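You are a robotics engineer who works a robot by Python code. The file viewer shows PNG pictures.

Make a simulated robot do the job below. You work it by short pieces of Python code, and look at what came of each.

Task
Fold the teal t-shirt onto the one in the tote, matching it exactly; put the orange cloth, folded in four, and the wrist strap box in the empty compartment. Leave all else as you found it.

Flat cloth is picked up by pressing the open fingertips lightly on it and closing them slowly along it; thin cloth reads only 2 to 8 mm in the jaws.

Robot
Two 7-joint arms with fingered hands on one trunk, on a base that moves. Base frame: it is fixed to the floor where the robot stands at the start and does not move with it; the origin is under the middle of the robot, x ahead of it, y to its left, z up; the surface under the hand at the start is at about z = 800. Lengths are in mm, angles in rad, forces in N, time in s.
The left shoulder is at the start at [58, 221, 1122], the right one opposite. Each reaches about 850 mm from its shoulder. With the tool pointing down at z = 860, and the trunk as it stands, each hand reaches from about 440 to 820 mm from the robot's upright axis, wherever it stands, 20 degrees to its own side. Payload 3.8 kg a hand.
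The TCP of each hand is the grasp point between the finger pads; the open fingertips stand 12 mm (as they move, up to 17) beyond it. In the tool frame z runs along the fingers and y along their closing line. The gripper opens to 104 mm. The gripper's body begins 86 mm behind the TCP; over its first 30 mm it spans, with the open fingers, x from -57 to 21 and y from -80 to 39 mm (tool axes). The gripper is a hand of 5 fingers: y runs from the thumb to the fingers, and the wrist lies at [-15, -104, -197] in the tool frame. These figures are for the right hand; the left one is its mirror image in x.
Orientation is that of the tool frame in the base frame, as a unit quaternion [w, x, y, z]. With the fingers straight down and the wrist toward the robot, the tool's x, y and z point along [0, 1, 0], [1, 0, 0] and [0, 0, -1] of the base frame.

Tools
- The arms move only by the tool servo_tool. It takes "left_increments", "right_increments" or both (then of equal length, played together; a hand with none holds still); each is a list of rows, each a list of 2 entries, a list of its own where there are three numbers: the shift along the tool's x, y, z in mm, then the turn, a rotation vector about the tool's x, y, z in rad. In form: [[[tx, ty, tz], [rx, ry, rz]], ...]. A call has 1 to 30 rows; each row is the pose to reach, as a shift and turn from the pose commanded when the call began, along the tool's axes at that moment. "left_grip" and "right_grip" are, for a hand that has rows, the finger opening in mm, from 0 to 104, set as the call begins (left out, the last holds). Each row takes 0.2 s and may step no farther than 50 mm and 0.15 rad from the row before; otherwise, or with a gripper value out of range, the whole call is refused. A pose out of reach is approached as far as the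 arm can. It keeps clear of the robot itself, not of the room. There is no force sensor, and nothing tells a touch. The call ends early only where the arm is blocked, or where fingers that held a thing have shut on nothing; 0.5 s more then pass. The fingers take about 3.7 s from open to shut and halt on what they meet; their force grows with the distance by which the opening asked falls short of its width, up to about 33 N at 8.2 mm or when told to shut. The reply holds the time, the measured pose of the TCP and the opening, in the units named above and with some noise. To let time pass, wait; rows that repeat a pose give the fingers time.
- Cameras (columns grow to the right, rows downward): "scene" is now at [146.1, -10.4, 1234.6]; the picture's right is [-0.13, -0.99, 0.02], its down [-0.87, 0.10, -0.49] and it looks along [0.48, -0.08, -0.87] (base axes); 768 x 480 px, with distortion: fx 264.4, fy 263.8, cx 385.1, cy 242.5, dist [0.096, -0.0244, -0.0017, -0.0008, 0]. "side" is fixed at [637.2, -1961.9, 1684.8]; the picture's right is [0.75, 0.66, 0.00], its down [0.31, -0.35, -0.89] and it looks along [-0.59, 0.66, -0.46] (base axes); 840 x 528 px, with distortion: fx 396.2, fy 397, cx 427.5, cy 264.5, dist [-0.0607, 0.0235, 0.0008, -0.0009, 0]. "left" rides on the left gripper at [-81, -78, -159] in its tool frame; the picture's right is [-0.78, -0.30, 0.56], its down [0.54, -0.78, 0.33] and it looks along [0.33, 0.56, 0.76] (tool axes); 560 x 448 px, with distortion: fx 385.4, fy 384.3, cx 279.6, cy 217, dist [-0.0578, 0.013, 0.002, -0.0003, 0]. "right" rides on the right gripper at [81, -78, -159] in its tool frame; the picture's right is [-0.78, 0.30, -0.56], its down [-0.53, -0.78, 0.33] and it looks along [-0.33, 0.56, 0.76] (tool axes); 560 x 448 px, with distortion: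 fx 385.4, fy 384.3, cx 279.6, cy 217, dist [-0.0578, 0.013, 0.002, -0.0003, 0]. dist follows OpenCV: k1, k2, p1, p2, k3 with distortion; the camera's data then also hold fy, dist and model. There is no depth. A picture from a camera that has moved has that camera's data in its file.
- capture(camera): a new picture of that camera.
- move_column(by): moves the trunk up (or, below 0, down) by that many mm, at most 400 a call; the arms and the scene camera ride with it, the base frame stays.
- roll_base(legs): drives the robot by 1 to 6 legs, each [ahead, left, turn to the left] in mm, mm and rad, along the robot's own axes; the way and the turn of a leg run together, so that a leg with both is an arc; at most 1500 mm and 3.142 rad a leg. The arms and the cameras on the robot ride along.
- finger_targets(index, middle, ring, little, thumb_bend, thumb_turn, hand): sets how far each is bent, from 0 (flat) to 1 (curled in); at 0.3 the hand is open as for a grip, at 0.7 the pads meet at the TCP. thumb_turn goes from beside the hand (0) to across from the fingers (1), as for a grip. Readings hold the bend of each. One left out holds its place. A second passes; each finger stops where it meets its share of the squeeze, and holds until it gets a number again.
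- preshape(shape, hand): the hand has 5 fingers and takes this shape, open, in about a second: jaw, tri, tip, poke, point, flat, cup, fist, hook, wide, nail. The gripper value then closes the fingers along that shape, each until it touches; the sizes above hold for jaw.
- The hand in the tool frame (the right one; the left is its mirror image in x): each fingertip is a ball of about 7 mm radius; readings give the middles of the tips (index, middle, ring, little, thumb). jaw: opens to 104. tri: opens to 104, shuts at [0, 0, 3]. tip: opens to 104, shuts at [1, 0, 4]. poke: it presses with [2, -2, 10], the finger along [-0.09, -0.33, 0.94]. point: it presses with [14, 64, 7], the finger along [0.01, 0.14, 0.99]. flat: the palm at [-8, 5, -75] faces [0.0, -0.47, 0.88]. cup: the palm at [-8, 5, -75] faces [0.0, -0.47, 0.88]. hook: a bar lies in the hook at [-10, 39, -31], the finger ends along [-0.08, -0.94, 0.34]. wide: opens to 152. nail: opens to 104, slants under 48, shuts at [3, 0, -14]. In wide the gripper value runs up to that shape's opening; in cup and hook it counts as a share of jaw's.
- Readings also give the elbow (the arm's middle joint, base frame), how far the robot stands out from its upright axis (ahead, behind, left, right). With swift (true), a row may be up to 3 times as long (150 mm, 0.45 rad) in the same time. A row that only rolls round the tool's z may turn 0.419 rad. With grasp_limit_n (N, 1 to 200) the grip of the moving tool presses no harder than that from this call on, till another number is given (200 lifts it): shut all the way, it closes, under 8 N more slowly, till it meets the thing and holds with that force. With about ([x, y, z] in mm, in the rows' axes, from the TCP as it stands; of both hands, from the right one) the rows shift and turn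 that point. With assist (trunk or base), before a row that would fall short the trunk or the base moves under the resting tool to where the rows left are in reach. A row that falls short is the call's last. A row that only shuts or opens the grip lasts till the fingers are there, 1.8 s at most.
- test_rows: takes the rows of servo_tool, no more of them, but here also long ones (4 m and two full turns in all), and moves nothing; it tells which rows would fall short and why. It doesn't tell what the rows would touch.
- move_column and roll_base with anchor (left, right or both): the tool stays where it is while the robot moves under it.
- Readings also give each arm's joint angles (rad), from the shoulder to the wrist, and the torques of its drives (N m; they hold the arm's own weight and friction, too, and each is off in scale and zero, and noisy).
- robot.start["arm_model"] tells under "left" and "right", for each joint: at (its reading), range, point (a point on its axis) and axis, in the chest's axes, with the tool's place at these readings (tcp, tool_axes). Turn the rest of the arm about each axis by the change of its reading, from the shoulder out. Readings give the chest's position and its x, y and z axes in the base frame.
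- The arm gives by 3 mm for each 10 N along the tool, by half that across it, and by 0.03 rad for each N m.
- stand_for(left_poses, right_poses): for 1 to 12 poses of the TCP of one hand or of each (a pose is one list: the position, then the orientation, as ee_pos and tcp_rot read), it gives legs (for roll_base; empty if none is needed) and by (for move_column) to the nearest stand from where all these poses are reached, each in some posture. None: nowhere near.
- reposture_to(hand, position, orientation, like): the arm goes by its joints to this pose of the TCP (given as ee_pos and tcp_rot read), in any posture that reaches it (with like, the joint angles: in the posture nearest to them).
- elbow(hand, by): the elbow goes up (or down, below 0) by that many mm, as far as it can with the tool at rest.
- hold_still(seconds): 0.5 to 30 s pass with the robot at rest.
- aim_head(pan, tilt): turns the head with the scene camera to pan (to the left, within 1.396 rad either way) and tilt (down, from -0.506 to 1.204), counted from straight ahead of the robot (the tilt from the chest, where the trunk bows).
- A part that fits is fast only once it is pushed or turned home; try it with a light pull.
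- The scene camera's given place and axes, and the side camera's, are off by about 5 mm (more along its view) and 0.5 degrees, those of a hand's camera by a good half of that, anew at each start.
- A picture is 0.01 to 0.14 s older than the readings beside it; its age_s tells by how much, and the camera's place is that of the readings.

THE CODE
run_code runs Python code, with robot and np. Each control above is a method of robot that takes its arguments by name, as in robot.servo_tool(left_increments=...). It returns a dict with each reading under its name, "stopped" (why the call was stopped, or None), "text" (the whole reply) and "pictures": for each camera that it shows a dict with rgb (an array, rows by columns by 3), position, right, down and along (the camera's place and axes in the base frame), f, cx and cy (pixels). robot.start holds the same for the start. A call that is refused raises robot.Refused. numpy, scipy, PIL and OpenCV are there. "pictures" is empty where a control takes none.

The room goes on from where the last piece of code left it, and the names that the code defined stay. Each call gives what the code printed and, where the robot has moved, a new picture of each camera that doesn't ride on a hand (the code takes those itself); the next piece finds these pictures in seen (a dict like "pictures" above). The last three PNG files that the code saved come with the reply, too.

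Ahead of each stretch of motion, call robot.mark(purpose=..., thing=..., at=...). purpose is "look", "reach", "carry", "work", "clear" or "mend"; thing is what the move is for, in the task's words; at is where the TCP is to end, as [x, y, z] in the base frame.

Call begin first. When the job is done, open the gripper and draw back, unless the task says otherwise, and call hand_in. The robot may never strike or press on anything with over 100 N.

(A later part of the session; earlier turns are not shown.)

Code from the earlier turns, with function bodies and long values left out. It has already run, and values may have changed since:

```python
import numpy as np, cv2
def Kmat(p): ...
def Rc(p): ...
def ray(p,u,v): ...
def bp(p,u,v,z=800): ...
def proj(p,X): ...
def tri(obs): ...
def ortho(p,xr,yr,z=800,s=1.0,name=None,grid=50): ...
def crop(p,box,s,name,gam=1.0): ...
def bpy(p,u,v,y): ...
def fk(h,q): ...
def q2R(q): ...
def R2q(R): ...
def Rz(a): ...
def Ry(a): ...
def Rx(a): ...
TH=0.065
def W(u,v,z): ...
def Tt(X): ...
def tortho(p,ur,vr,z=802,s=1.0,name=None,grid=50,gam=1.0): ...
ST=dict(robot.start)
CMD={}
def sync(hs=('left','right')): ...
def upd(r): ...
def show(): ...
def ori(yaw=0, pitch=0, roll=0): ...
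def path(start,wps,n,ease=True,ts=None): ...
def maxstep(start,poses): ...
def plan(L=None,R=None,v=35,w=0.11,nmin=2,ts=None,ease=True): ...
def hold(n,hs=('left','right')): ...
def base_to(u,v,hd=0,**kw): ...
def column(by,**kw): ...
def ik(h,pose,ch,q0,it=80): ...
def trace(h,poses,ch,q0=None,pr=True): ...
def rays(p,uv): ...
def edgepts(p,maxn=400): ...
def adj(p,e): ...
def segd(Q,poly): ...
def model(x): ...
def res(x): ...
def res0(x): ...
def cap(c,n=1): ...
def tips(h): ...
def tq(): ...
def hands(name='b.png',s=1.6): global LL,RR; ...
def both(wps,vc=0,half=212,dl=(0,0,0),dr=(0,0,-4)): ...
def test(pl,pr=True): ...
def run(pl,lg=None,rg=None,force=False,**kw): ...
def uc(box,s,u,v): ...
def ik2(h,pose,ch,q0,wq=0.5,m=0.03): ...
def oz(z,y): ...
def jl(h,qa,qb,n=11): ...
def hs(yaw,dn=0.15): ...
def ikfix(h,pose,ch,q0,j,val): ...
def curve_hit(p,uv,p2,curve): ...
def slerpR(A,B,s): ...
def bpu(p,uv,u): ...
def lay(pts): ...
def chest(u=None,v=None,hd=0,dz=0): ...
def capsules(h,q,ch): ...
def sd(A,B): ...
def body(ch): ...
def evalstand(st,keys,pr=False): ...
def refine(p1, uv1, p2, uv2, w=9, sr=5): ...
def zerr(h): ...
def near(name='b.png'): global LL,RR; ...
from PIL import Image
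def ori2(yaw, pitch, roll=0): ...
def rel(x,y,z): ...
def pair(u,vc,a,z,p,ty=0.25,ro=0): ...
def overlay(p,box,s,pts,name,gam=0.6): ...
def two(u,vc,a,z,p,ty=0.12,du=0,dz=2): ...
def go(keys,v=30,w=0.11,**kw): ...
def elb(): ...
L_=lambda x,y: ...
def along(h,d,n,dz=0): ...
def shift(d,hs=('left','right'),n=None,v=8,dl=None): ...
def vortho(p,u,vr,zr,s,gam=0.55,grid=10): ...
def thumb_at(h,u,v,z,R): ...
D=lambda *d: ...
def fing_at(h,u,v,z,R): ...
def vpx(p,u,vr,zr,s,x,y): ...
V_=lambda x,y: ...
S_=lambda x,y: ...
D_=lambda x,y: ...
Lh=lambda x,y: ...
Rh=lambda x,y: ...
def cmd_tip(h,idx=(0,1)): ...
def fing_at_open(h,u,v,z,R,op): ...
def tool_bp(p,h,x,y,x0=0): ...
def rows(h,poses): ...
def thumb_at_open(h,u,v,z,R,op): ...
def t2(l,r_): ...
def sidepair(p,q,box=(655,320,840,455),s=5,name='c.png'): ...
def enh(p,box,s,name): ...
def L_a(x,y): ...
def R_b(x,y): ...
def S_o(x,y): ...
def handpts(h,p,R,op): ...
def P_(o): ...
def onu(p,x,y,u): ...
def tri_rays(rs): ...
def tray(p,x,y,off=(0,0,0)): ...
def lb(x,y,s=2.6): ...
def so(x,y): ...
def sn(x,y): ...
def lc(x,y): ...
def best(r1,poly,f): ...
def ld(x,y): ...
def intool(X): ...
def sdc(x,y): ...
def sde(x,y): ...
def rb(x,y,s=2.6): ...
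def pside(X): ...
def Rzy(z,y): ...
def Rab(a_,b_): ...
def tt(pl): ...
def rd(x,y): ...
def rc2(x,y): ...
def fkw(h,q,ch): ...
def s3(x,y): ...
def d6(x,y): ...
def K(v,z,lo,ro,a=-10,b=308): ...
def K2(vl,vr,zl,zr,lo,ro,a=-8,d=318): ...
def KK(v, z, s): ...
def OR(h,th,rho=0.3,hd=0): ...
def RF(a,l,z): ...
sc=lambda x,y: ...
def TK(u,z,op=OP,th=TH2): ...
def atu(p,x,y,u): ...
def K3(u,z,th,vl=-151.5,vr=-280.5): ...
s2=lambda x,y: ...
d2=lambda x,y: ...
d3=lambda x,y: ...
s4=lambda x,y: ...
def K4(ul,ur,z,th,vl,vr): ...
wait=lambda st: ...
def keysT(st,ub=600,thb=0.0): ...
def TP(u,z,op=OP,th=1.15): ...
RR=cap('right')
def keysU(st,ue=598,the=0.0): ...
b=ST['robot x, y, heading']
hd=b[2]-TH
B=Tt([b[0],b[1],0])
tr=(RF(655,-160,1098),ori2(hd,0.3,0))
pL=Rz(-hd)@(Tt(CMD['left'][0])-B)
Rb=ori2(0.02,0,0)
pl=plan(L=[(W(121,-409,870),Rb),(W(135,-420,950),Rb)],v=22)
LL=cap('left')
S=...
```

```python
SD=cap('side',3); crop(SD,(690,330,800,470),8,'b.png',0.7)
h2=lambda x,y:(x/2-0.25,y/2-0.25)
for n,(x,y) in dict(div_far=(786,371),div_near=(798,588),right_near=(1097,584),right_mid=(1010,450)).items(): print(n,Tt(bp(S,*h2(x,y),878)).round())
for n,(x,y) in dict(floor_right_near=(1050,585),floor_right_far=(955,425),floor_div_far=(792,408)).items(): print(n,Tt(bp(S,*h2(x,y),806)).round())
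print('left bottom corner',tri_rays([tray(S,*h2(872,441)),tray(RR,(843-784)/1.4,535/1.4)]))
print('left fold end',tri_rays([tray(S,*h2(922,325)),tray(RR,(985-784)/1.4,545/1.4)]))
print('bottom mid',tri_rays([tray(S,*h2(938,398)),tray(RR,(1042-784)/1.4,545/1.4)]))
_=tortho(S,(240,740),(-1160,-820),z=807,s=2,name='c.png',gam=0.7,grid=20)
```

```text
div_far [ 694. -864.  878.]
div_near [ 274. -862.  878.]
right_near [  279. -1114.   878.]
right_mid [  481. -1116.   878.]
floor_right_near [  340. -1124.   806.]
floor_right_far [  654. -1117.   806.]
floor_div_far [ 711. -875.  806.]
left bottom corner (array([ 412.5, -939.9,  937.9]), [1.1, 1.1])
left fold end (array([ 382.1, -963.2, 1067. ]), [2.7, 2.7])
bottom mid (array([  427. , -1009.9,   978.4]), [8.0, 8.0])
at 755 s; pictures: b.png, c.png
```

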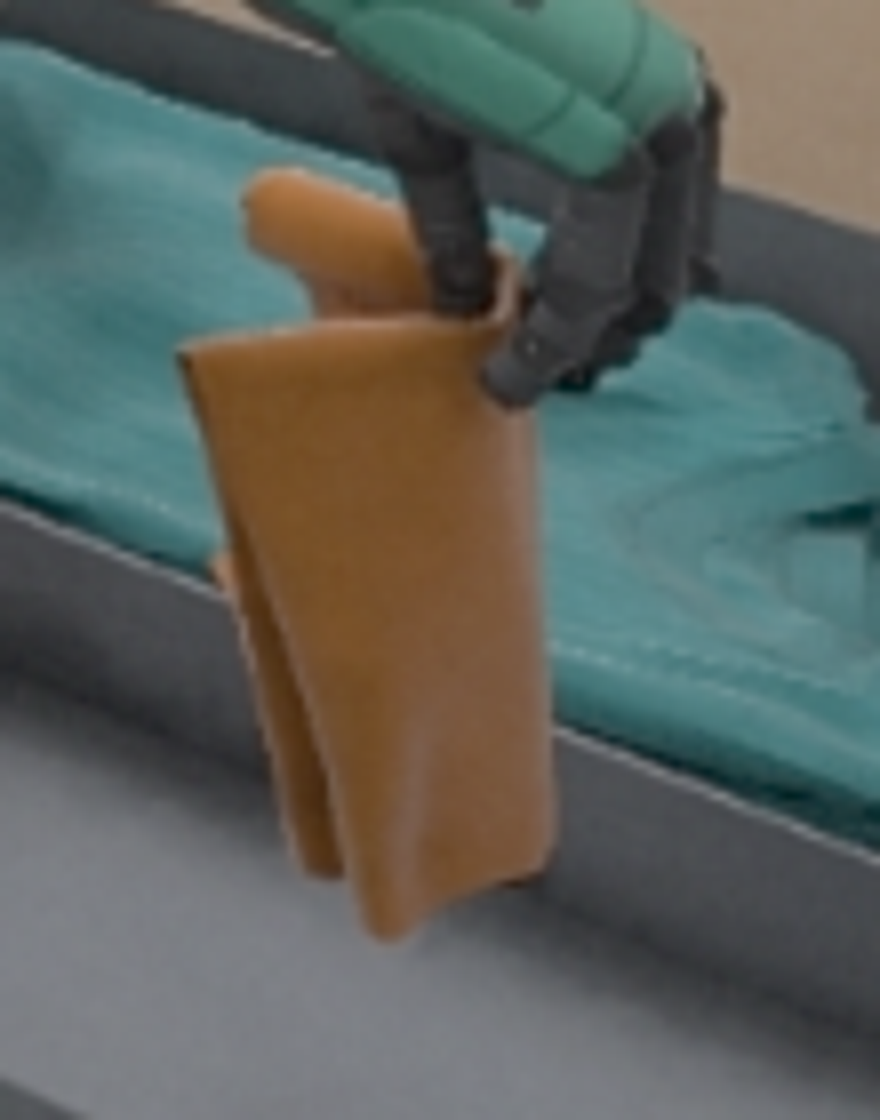

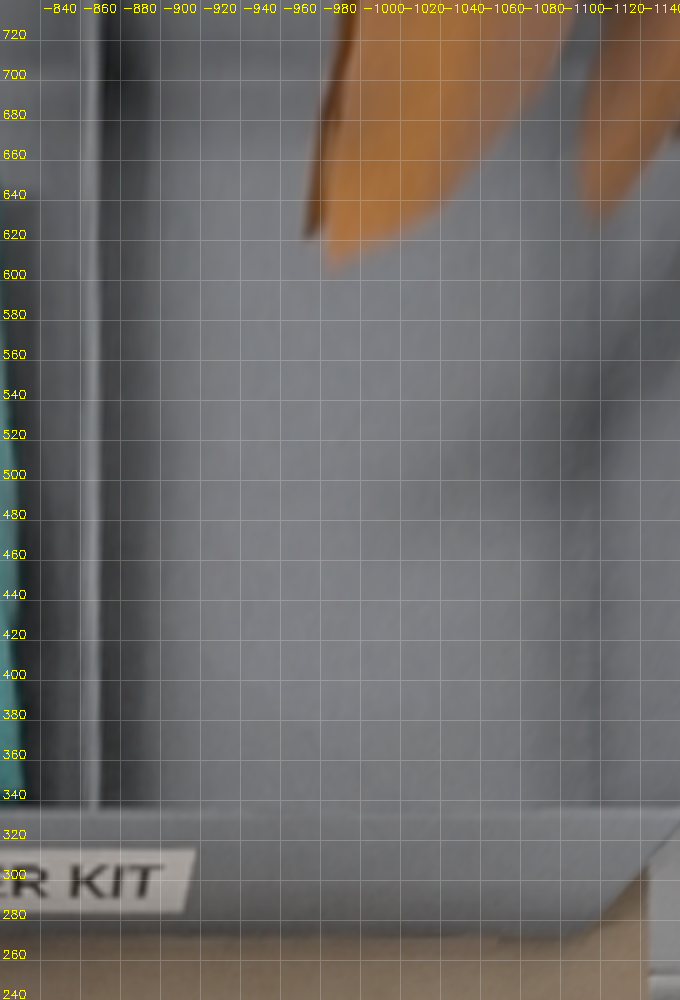

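```python
VC=-989
ks=[(W(385,VC-2,1020),ori2(0,0.18,0)),(W(388,VC,975),ori2(0,0.0,0)),(W(442,VC,942),ori2(0,-0.25,0)),(W(492,VC,893),ori2(0,-0.42,0))]
pl=plan(R=ks,v=17); print(len(pl['right']),tt(pl))
print(tt(plan(R=ks+[(W(520,VC,845),ori2(0,-0.33,0)),(W(560,VC,832),ori2(0,-0.1,0)),(W(598,VC,829),ori2(0,0.14,0))])))
if tt(pl)=='ok':
    run(pl); show(); elb()
    RR=cap('right'); crop(RR,(0,100,460,448),3,'b.png',0.7); S=cap('scene',3); crop(S,(370,120,570,320),6,'a.png',0.7); SD=cap('side',3); crop(SD,(670,370,840,528),7,'c.png',0.7)
```

```text
27 right hand would fall short: row 26, 27 (row 26: the arm is stretched; short by 5.0 mm and 0.017 rad; the last pose is in reach wi
right hand would fall short: row 13, 14, 15, 16, 17 (row 13: the arm is stretched; short by 15.0 mm and 0.0 rad; another posture o
at 755 s; pictures: scene, side
```

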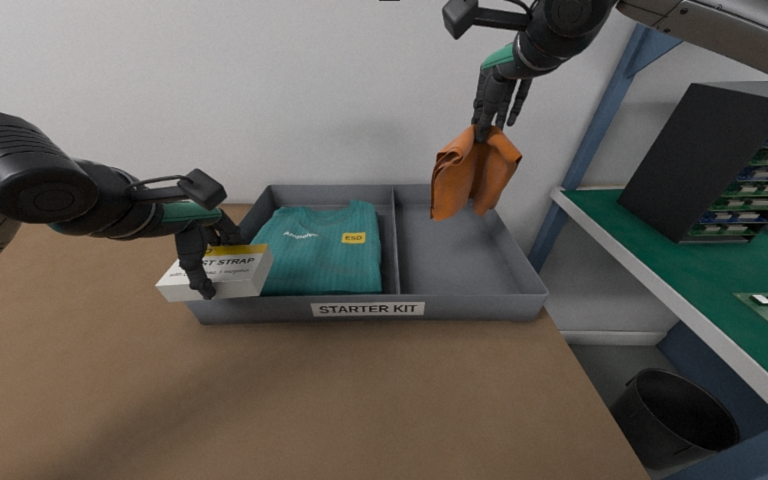

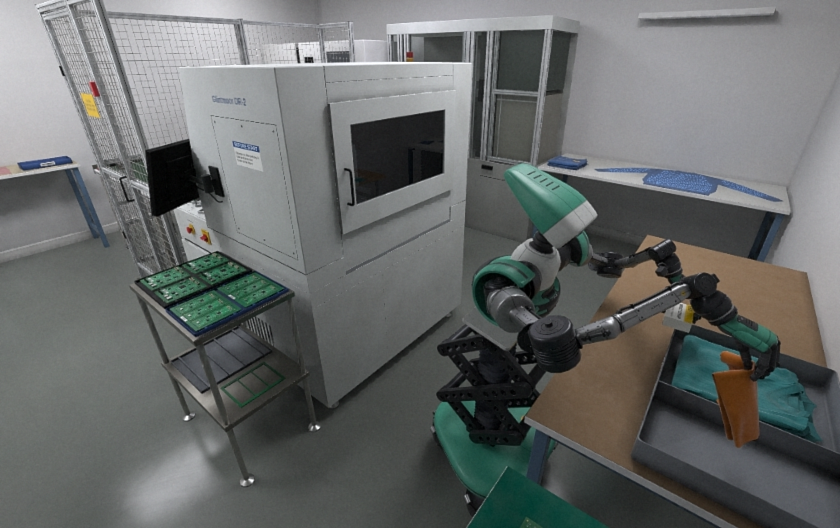

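```python
column(-70,anchor='left'); show(); elb()
ks=[(W(392,VC-1,990),ori2(0,0.1,0)),(W(398,VC,970),ori2(0,-0.05,0)),(W(444,VC,942),ori2(0,-0.26,0)),(W(492,VC,893),ori2(0,-0.42,0))]
pl=plan(R=ks,v=17); print(len(pl['right']),tt(pl))
print(tt(plan(R=ks+[(W(520,VC,845),ori2(0,-0.35,0)),(W(560,VC,832),ori2(0,-0.12,0)),(W(598,VC,829),ori2(0,0.05,0))])))
if tt(pl)=='ok':
    run(pl); show(); elb()
    RR=cap('right'); crop(RR,(0,100,460,448),3,'b.png',0.7); S=cap('scene',3); crop(S,(370,80,570,280),6,'a.png',0.7); SD=cap('side',3); crop(SD,(670,370,840,528),7,'c.png',0.7)
```

```text
left T [ 272.1 -597.2  950.8] err [0. 0. 0.] rot err 0.0 open 72.9 q [ 1.25  0.91 -0.28  2.26  1.07 -2.02  0.8 ]
right T [  435.6 -1000.9  1029.7] err [0. 0. 0.] rot err 0.0 open 0.0 q [ 1.69  0.6  -0.71  1.76  0.72 -1.68  0.7 ]
base [-216.5 -835.5] -0.018 t 756.9 trunk [-98.0, 359.0]
elbows [  56. -390.  908.] [  130. -1207.   966.]
18 ok
ok
left T [ 272.5 -597.3  949.9] err [ 0.4 -0.  -0.9] rot err 0.002 open 72.9 q [ 1.24  0.91 -0.28  2.26  1.06 -2.01  0.8 ]
right T [ 493.2 -989.3  891.7] err [ 1.2 -0.3 -1.3] rot err 0.007 open 0.0 q [ 1.89  0.16 -0.9   0.62  0.92 -1.71  0.32]
base [-216.5 -835.5] -0.018 t 762.3 trunk [-98.0, 359.0]
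elbows [  54. -389.  908.] [  173. -1083.  1015.]
at 763 s; pictures: scene, side, b.png, a.png, c.png
```

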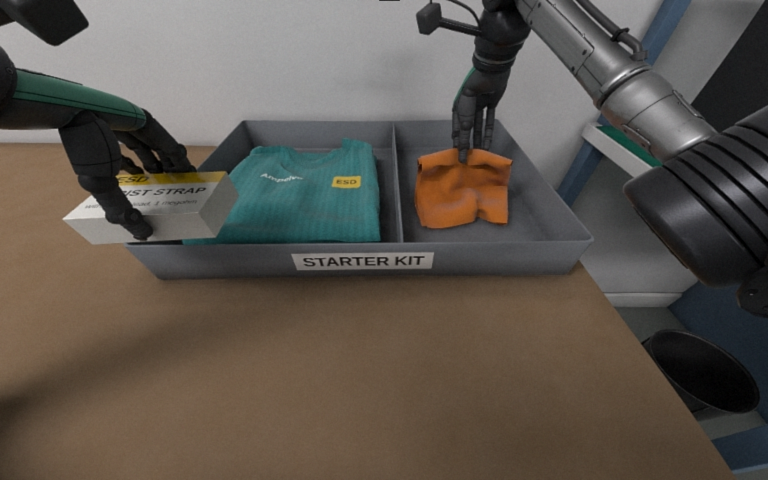

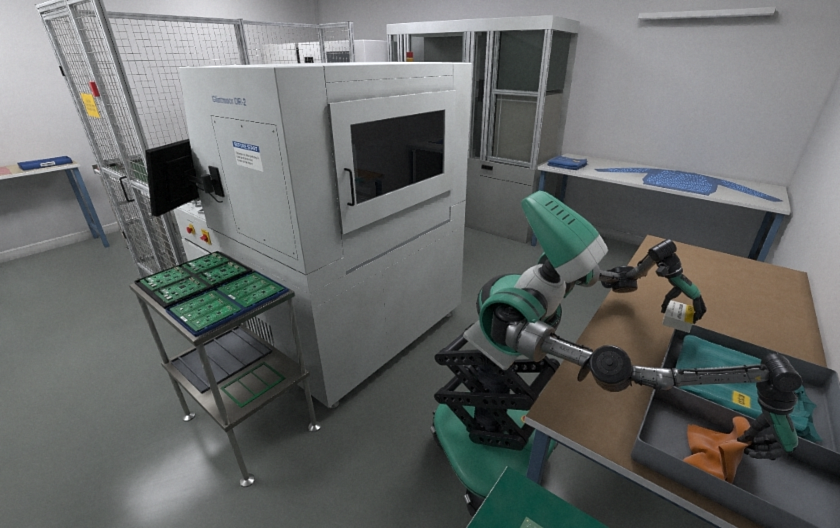

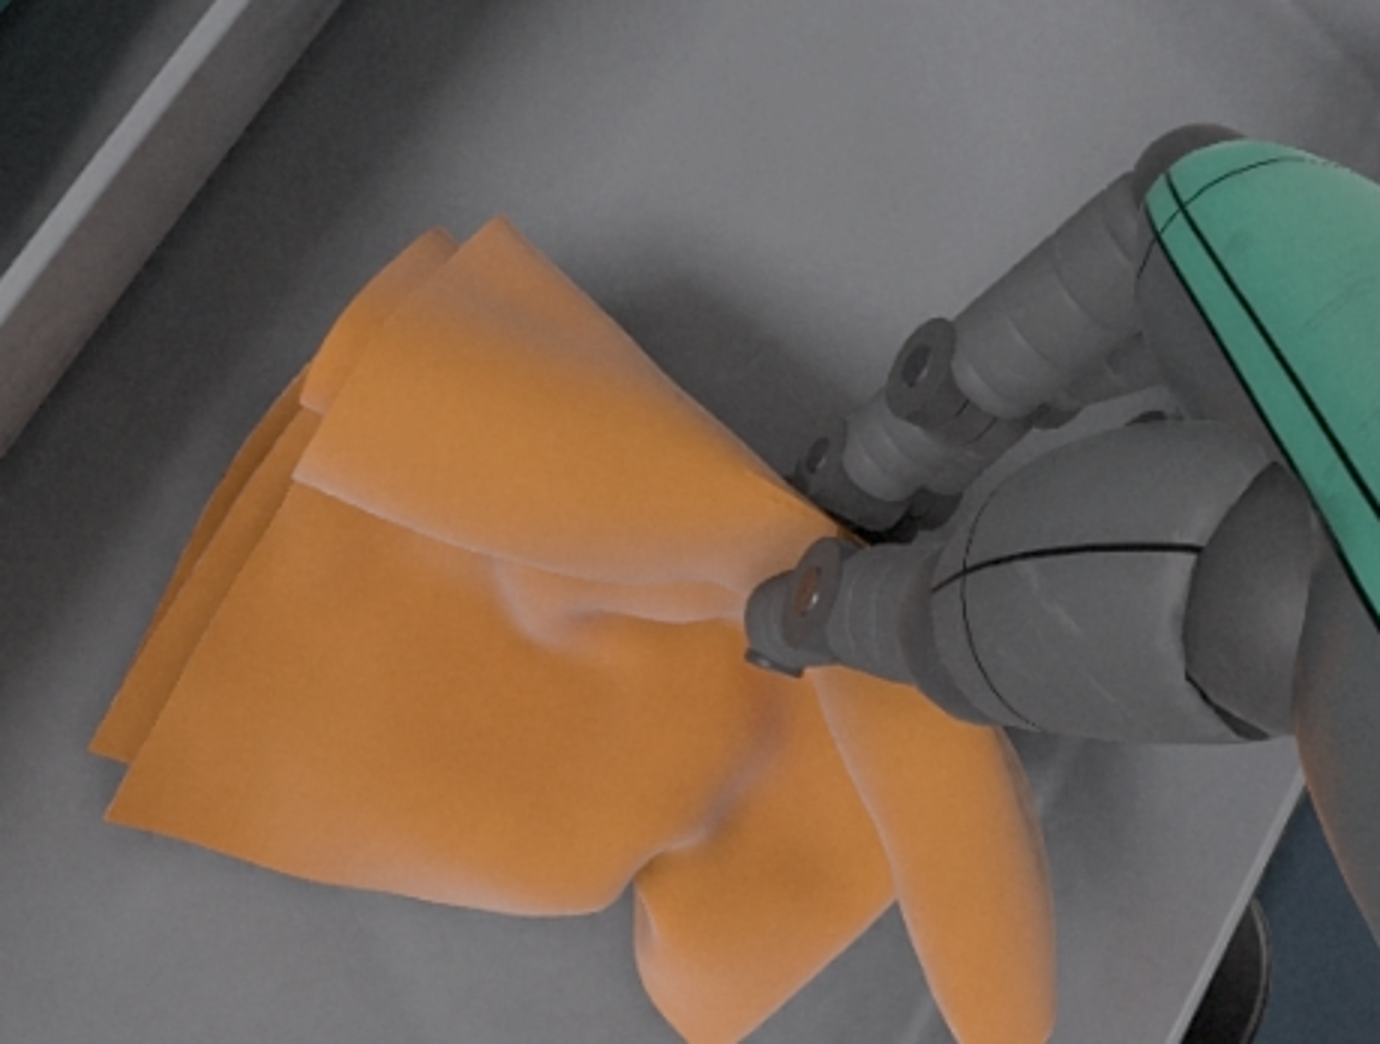

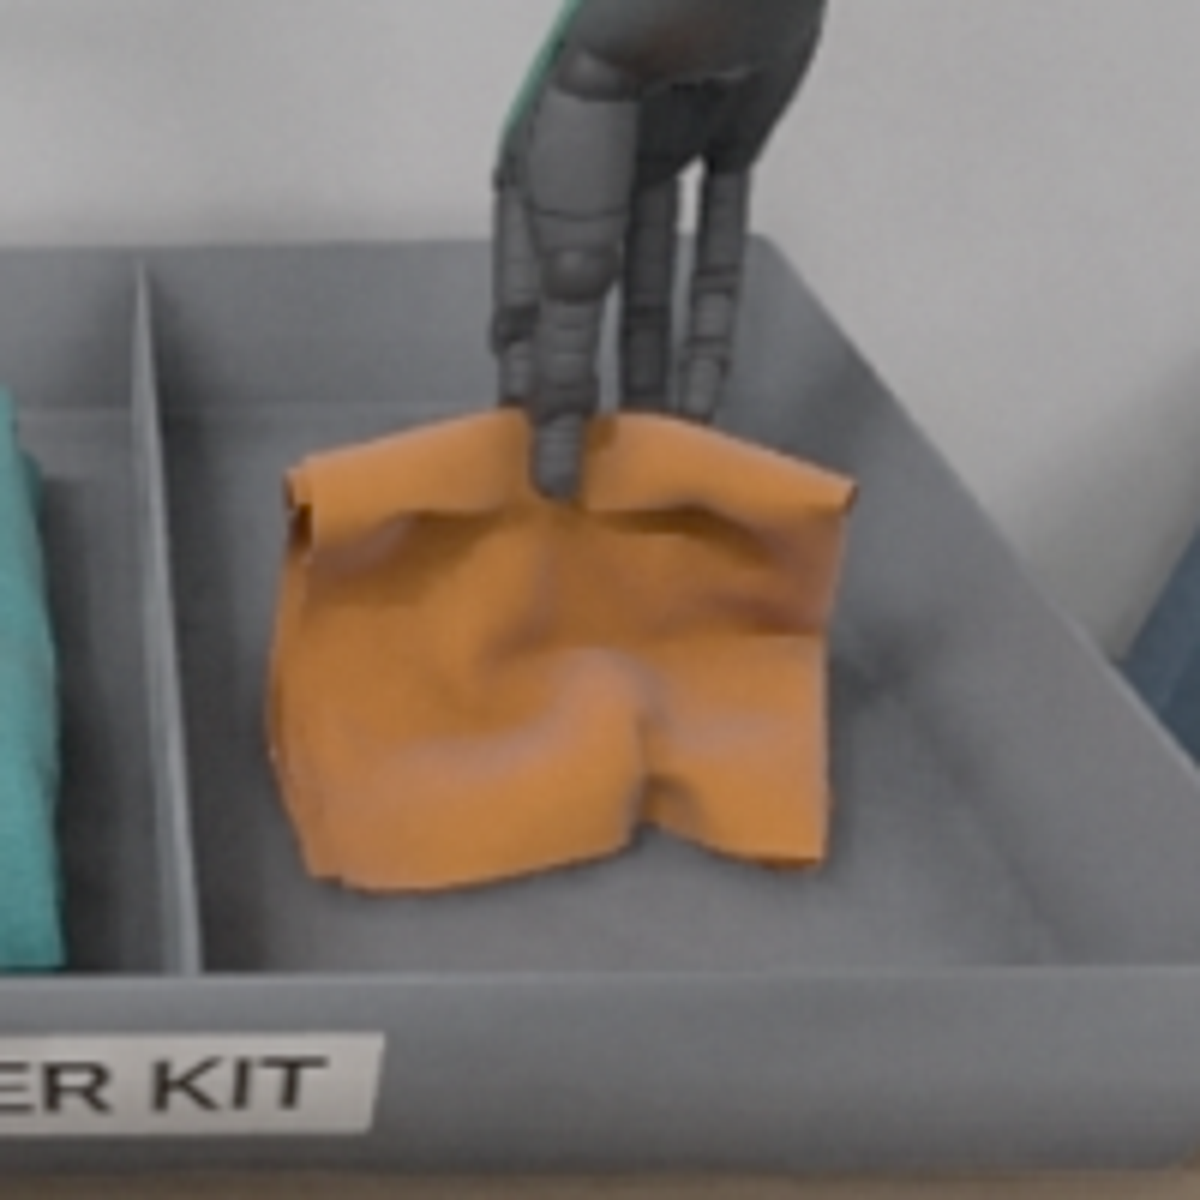

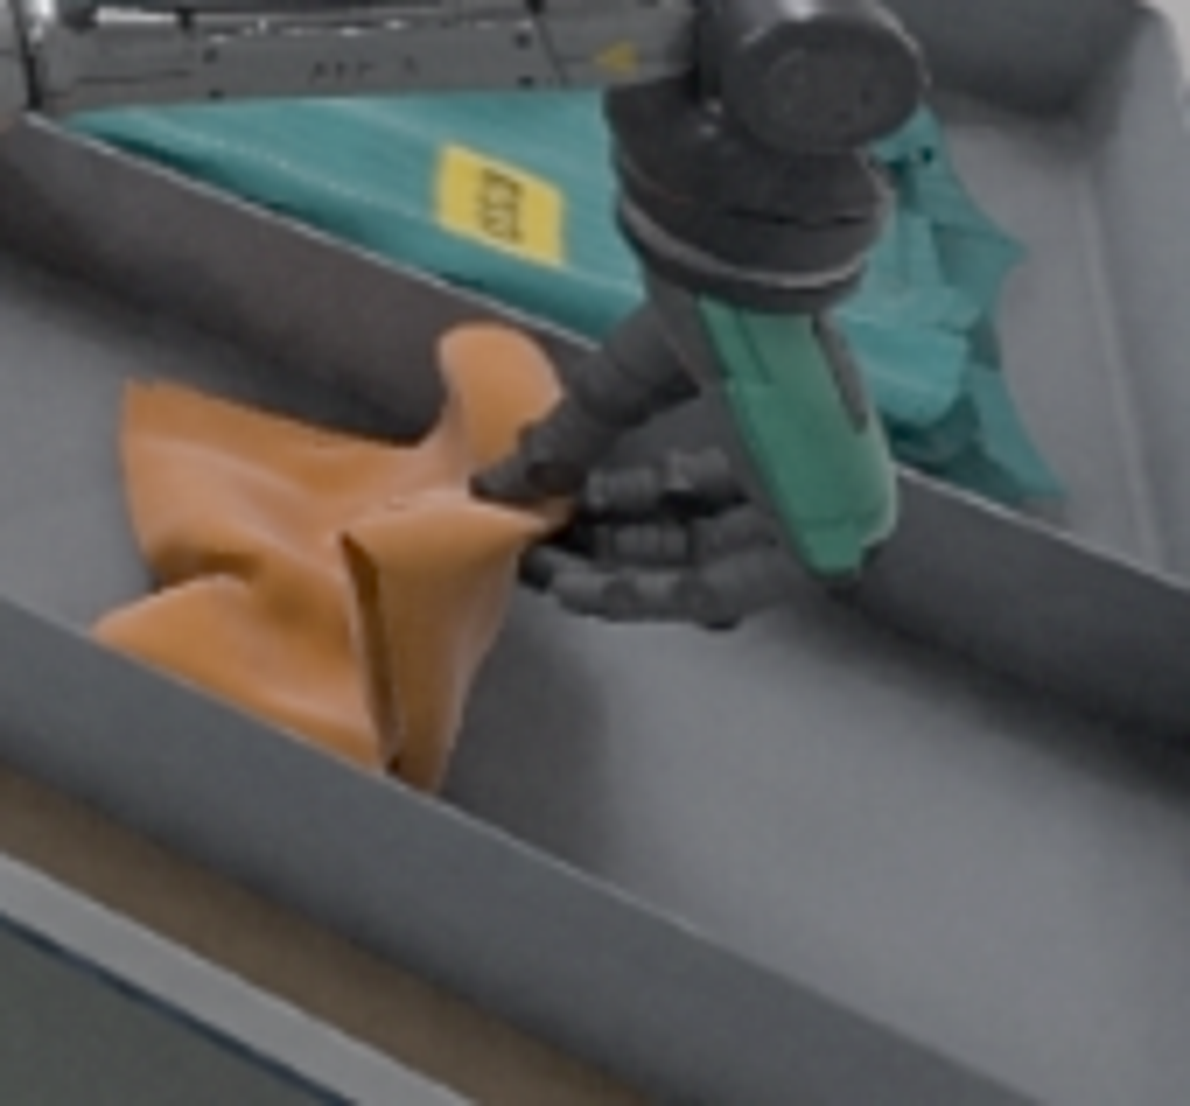

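```python
for th in(-0.1,-0.05,0,0.05):
    ks=[(W(528,VC,858),ori2(0,-0.33,0)),(W(565,VC,838),ori2(0,-0.17+th/3,0)),(W(598,VC,831),ori2(0,th,0))]
    pl=plan(R=ks,v=14); print(th,len(pl['right']),tt(pl))
    if tt(pl)=='ok': break
run(pl); show(); elb()
RR=cap('right'); crop(RR,(0,100,460,448),3,'b.png',0.7); S=cap('scene',3); crop(S,(370,80,570,280),6,'a.png',0.7); SD=cap('side',3); crop(SD,(670,370,840,528),7,'c.png',0.7)
```

```text
-0.1 13 right hand would fall short: row 9, 10, 11, 12, 13 (row 9: the arm is stretched; short by 12.0 mm and 0.035 rad; the last pose is 
-0.05 14 right hand would fall short: row 13, 14 (row 13: the arm is stretched; short by 5.0 mm and 0.017 rad; the last pose is in reach wi
0 15 ok
left T [ 272.2 -597.2  950. ] err [ 0.1 -0.  -0.8] rot err 0.002 open 74.7 q [ 1.24  0.91 -0.28  2.26  1.06 -2.01  0.8 ]
right T [ 598.8 -989.6  831.1] err [ 0.8 -0.6  0.1] rot err 0.003 open 0.0 q [ 1.8   0.11 -0.93  0.49  0.78 -1.13  0.3 ]
base [-216.5 -835.5] -0.018 t 766.0 trunk [-98.0, 359.0]
elbows [  54. -389.  908.] [  174. -1069.   985.]
at 766 s; pictures: scene, side, b.png, a.png, c.png
```

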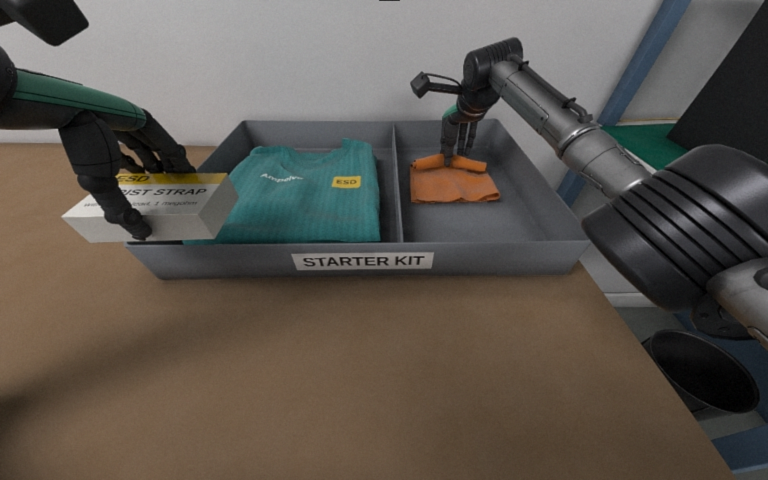

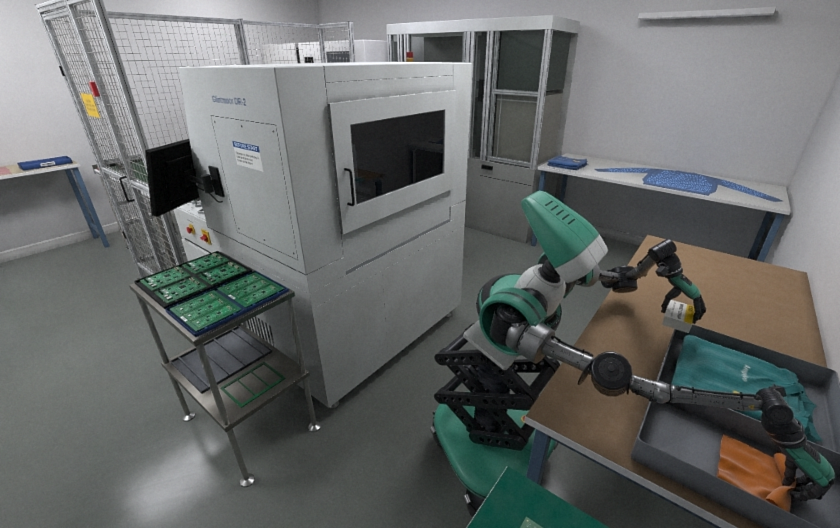

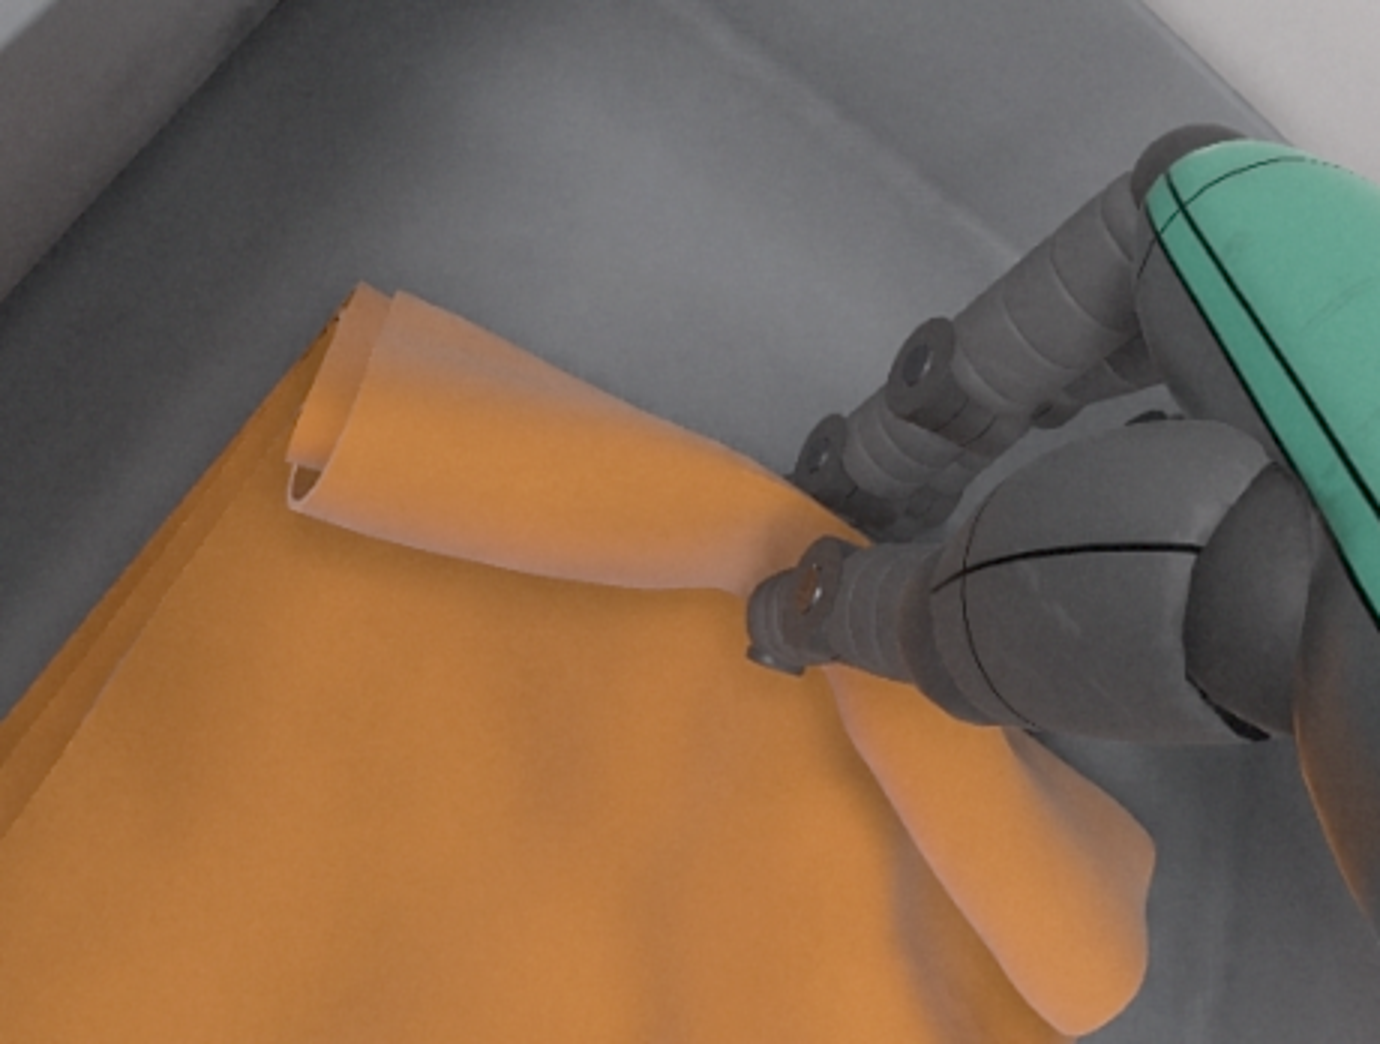

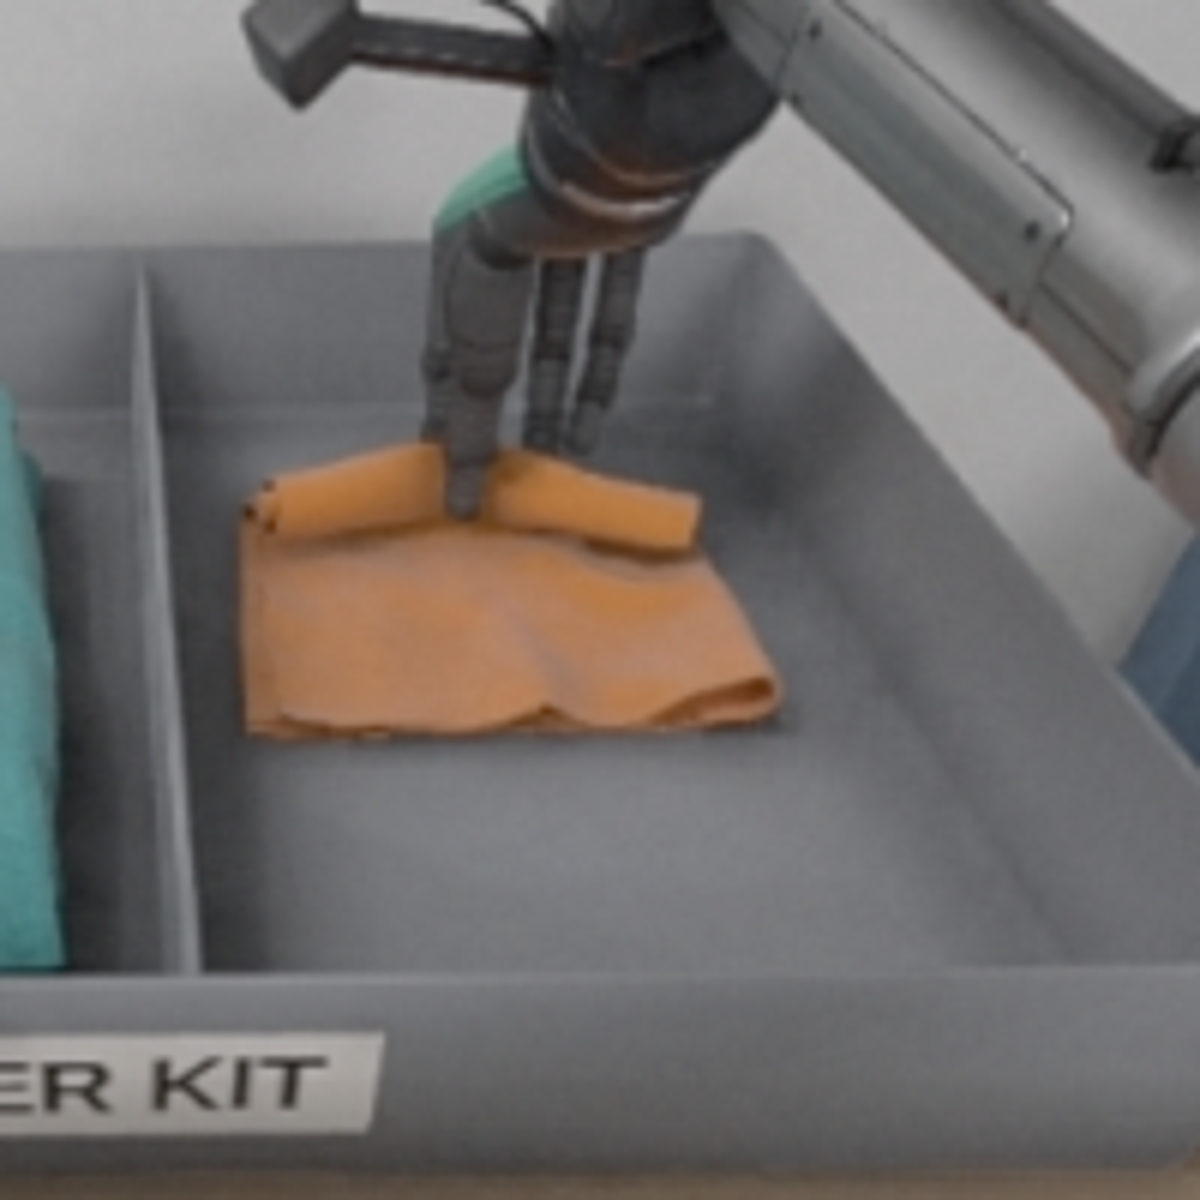

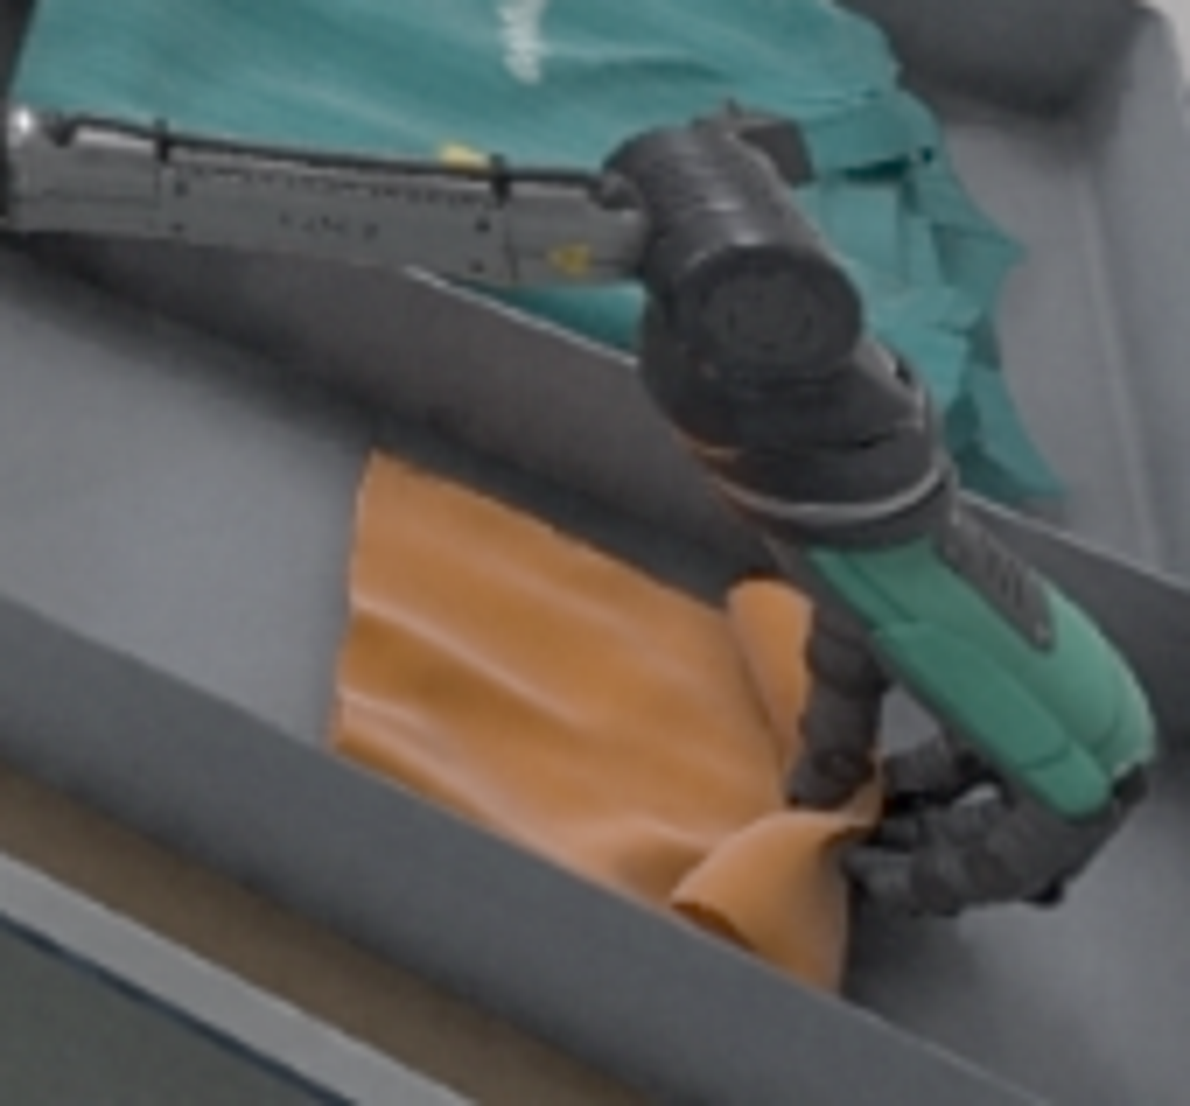

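```python
robot.mark(purpose='clear',thing='orange cloth',at=W(615,VC,833).round().tolist())
t0=tips('right')[4]; print(t0)
seq=[(0,5,0.03),(1,11,0.07),(2,17,0.11),(3,22,0.14),(4,28,0.17),(5,34,0.2),(6,36,0.22),(6,36,0.22)]
pl={'right':[thumb_at_open('right',t0[0]+du,VC,t0[2]-0.7*i,ori2(0,th,0),op) for i,(du,op,th) in enumerate(seq)]}
print(tt(pl),Tt(pl['right'][-1][0]).round())
run(pl,rg=36); show(); print(tips('right'))
RR=cap('right'); crop(RR,(0,100,460,448),3,'b.png',0.7); S=cap('scene',3); crop(S,(370,80,570,280),6,'a.png',0.7); SD=cap('side',3); crop(SD,(670,370,840,528),7,'c.png',0.7)
```

```text
[ 589.1 -988.2  826.8]
ok [ 620. -989.  830.]
left T [ 272.5 -597.4  949.9] err [ 0.4 -0.1 -0.9] rot err 0.002 open 73.6 q [ 1.25  0.91 -0.28  2.26  1.06 -2.01  0.8 ]
right T [ 621.2 -989.3  829.1] err [ 1.2 -0.3 -0.9] rot err 0.005 open 35.9 q [ 1.69  0.25 -1.01  0.78  0.68 -0.97  0.49]
base [-216.5 -835.5] -0.018 t 767.8 trunk [-98.0, 359.0]
[[  647.   -983.9   830.8]
 [  647.1 -1000.    831.7]
 [  646.7 -1016.8   834.7]
 [  644.2 -1033.    847.4]
 [  596.5  -989.5   820.1]]
at 768 s; pictures: scene, side, b.png, a.png, c.png
```

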